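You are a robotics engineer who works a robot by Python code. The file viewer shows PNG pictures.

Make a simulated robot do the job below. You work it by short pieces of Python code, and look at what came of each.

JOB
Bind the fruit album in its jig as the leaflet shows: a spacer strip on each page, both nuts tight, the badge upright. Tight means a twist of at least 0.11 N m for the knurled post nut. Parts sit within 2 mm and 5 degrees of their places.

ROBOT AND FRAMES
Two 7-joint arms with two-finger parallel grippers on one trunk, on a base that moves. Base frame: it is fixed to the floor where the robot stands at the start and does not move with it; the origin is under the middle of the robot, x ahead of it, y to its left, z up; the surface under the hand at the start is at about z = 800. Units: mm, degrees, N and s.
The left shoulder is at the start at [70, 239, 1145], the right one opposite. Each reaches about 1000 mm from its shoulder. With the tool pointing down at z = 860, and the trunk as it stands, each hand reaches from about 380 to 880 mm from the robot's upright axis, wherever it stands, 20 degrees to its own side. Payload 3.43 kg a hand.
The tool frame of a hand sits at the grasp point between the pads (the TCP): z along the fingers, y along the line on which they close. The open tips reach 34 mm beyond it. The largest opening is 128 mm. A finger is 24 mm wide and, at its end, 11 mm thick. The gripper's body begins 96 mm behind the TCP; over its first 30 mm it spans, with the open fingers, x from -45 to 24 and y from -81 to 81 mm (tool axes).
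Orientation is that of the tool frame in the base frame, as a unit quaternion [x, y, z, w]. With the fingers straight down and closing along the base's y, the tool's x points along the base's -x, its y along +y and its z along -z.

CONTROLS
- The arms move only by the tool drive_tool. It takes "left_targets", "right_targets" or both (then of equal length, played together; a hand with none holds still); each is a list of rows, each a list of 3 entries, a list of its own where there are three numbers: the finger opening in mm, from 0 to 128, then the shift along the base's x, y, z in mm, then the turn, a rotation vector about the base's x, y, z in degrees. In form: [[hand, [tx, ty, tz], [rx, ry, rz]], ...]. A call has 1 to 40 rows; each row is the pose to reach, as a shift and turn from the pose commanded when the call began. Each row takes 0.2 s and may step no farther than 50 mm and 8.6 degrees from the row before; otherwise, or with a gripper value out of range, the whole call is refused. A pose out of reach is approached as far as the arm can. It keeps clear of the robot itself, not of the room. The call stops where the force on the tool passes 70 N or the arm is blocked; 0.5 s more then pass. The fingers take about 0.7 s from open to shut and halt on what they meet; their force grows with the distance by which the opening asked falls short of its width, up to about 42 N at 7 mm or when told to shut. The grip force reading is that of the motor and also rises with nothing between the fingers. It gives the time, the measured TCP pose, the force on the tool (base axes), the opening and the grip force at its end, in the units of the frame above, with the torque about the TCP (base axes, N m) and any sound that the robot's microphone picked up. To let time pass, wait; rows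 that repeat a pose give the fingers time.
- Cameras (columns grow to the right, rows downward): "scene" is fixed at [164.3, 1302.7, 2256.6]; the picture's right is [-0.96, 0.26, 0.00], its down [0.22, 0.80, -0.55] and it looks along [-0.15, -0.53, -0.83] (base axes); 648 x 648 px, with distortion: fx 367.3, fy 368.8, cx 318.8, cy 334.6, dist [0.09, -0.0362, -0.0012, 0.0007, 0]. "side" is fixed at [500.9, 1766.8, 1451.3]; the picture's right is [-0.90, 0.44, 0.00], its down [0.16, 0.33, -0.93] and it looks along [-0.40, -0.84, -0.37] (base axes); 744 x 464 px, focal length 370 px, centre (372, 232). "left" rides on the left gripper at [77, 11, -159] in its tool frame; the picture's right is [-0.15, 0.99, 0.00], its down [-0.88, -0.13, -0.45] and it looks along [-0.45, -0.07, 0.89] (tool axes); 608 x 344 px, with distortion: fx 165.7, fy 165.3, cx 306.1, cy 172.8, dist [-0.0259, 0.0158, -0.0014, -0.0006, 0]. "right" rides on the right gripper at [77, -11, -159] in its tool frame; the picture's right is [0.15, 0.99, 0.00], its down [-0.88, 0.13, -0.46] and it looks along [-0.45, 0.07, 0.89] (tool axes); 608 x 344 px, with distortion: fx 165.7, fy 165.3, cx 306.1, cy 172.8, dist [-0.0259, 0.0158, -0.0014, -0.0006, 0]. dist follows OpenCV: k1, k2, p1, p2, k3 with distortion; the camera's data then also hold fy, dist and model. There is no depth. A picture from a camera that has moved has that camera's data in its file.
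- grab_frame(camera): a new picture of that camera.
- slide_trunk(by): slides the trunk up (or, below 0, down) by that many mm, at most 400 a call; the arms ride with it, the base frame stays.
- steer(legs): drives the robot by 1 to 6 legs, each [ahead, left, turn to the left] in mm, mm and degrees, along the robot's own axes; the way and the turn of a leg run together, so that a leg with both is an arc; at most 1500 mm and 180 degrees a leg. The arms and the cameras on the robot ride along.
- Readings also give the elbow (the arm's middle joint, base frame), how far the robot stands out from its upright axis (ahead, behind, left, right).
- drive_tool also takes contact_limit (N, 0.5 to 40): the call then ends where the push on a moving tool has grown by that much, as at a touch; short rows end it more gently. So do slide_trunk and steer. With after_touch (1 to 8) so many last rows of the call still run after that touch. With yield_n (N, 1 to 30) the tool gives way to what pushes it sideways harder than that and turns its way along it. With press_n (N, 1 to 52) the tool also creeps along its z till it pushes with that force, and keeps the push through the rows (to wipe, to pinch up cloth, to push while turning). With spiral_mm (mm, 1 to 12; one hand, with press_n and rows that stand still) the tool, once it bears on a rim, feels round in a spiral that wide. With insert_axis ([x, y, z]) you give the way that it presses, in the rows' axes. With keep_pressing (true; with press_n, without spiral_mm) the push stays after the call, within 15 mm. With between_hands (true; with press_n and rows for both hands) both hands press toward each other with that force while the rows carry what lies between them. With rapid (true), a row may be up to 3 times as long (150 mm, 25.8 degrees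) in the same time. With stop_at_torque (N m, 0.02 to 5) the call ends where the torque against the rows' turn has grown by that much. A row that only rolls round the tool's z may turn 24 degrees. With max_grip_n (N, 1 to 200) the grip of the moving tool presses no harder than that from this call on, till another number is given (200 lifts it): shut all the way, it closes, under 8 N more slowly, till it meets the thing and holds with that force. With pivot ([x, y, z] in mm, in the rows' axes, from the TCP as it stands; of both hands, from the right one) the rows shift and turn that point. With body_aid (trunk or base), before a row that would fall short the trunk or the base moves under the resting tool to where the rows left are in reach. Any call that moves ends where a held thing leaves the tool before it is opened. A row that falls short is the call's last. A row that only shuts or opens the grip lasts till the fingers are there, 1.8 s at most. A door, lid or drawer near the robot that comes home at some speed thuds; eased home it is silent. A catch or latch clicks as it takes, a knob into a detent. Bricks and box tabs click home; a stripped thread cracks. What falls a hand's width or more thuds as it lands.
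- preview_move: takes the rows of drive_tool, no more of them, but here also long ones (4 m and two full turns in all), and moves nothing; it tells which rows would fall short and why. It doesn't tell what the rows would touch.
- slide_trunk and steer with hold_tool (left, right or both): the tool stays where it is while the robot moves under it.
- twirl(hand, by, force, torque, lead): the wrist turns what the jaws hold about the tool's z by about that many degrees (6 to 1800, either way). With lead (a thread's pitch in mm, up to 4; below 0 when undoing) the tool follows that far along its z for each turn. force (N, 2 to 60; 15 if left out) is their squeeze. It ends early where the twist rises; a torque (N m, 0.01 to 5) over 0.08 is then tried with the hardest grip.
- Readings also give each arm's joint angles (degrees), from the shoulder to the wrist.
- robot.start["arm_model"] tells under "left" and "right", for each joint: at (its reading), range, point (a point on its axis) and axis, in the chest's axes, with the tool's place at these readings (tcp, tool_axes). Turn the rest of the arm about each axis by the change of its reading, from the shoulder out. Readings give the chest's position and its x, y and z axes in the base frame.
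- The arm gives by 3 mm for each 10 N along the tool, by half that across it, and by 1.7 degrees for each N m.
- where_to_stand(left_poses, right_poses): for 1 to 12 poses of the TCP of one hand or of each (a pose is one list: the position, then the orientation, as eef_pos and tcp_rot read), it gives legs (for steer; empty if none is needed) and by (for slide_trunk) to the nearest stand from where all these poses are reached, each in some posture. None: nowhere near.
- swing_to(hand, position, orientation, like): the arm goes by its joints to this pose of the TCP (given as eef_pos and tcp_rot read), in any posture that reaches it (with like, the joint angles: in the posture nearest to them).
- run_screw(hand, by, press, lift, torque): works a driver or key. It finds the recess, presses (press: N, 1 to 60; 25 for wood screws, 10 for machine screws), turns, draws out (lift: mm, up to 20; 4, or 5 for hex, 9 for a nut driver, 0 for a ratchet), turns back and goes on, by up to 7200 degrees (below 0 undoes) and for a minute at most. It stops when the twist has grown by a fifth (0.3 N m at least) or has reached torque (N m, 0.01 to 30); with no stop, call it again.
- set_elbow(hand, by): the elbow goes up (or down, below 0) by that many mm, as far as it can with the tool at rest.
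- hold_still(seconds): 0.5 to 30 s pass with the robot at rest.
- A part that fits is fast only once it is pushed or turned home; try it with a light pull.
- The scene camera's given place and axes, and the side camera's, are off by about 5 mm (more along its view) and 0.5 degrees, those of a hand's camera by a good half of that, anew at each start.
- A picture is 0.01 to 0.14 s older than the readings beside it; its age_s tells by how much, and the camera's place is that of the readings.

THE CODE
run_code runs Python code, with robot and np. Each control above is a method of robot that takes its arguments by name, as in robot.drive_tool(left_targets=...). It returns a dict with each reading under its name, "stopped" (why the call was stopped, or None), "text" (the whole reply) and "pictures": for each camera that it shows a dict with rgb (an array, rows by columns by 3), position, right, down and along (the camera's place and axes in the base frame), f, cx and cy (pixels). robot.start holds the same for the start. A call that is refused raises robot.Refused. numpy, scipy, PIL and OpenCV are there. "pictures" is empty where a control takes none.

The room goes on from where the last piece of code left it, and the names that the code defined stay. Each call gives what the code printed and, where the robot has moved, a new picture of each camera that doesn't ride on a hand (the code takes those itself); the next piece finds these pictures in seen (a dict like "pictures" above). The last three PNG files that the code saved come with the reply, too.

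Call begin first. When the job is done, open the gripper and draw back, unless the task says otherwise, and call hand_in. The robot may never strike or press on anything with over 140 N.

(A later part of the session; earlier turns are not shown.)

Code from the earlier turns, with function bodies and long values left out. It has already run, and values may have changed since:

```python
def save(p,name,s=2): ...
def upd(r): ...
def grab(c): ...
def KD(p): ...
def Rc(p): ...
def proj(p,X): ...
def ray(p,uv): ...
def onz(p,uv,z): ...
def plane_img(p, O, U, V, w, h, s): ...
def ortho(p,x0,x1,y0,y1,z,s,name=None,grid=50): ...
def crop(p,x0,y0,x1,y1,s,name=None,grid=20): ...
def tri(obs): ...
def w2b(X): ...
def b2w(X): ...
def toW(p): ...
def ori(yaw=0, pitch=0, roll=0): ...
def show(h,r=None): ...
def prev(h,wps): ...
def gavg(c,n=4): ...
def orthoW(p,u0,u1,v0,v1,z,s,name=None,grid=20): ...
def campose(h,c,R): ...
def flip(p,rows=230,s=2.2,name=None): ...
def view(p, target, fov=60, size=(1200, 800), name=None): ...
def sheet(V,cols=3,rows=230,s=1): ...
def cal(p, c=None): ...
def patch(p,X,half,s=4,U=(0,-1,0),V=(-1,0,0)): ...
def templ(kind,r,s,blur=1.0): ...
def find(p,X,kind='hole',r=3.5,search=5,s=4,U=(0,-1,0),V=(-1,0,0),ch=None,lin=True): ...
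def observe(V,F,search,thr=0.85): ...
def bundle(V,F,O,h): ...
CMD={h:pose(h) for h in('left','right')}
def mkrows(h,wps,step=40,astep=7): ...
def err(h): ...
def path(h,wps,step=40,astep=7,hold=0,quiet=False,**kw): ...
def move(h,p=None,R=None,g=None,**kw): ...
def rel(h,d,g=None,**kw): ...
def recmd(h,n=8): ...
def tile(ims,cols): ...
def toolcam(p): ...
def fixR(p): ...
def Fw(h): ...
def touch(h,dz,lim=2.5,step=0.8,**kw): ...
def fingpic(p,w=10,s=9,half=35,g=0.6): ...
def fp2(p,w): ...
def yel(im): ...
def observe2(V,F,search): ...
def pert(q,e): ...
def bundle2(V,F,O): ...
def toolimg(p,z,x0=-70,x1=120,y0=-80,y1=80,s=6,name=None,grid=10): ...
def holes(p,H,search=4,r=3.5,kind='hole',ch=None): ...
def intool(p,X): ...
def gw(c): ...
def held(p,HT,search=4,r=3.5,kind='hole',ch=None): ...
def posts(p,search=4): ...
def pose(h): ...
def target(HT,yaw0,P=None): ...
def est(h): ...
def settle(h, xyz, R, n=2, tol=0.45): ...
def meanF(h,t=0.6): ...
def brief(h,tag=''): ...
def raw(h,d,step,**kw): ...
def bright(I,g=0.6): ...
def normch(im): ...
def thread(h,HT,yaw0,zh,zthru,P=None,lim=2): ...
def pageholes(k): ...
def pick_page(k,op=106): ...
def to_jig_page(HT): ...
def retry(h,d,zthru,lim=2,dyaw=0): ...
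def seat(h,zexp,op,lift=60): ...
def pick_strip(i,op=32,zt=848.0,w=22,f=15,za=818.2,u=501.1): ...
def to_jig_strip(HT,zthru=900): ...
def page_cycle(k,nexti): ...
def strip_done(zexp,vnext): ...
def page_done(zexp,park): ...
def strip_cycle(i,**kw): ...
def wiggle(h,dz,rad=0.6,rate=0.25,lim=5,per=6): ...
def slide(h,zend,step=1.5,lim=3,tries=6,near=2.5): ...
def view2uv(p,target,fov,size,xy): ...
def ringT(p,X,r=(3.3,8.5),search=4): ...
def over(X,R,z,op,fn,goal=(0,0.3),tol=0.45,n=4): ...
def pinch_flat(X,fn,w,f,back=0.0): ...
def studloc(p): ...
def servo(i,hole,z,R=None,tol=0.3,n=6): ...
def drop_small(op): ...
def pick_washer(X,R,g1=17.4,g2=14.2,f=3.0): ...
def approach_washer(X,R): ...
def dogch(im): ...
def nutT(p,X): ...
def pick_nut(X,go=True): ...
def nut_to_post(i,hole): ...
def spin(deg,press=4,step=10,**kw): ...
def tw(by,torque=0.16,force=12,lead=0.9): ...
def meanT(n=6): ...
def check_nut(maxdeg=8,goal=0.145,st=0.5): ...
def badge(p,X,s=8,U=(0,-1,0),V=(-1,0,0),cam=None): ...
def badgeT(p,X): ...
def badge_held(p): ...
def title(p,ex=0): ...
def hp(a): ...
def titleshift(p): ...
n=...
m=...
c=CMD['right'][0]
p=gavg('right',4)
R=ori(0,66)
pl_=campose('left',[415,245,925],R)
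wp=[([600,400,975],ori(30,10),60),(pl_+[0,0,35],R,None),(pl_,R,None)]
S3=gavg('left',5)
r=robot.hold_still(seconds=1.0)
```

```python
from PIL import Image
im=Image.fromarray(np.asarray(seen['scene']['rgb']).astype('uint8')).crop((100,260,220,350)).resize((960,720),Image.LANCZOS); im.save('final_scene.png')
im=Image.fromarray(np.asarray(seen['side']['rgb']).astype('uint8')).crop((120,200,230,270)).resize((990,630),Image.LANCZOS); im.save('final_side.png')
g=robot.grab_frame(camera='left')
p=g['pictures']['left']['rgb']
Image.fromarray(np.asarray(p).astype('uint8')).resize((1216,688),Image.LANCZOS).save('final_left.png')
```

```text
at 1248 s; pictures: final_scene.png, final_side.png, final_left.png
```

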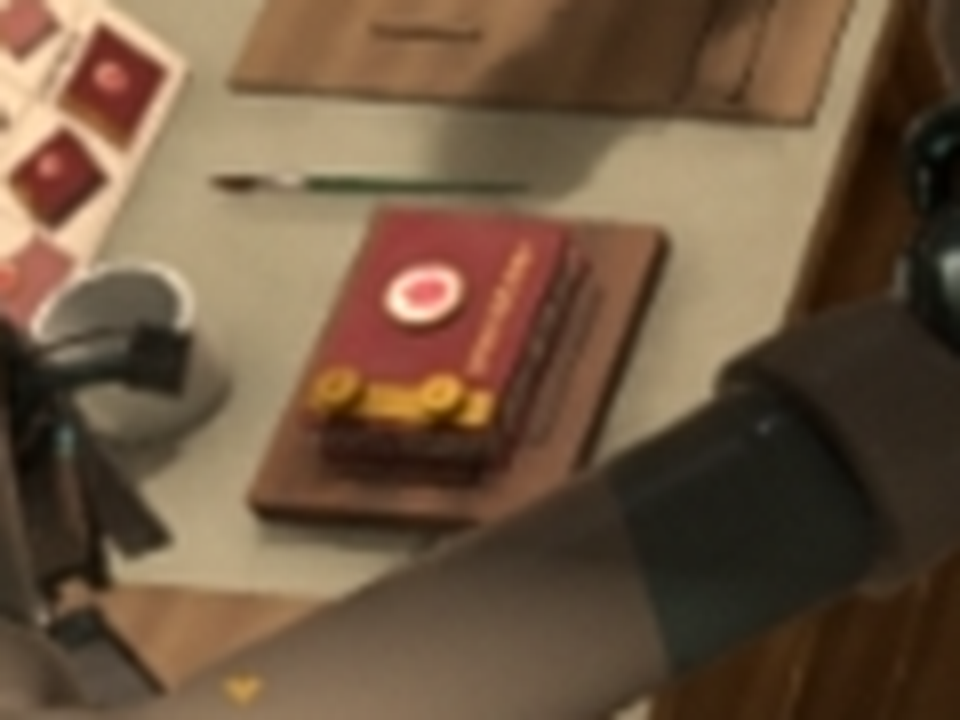

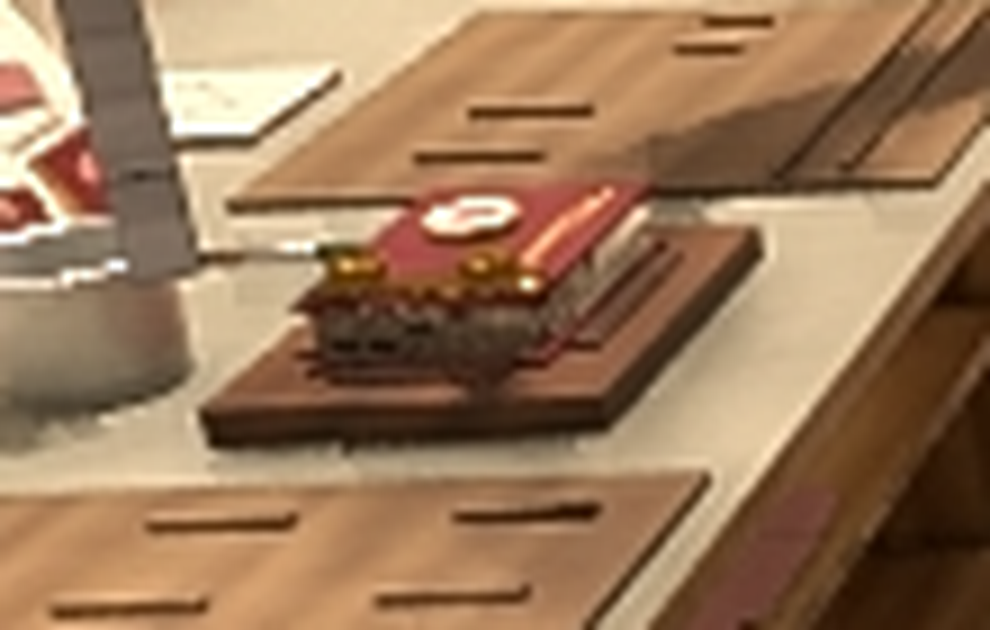

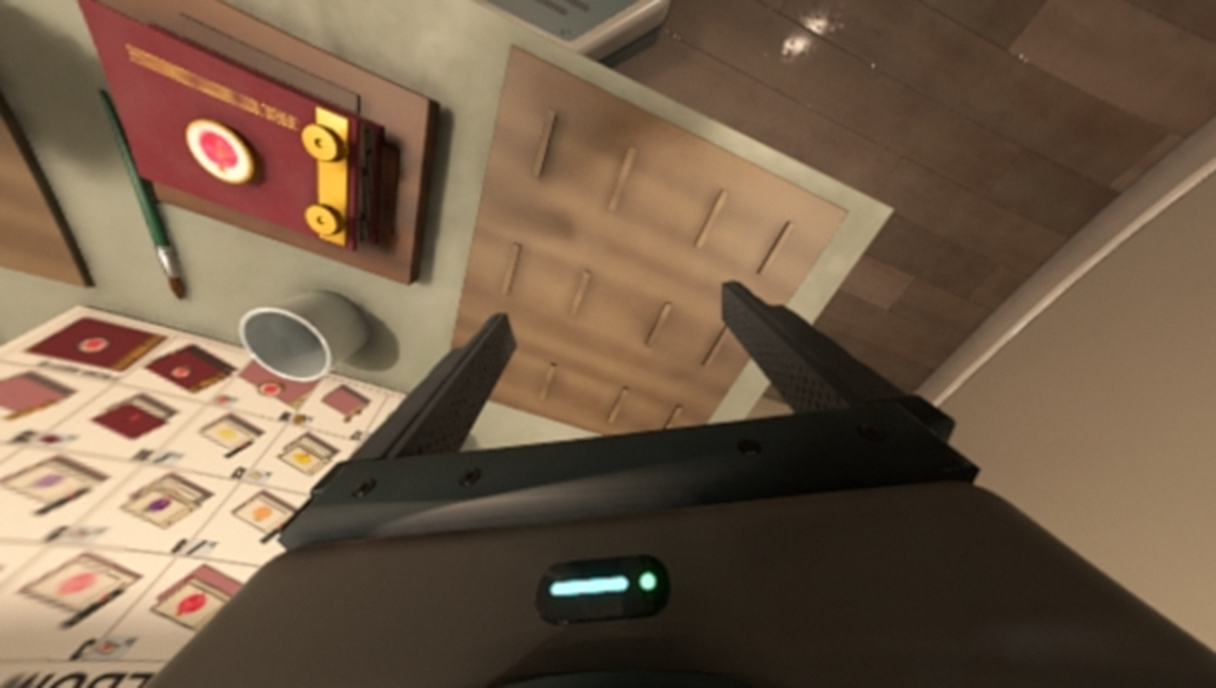

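Request:
hand_in()

```text
Handed in.
```

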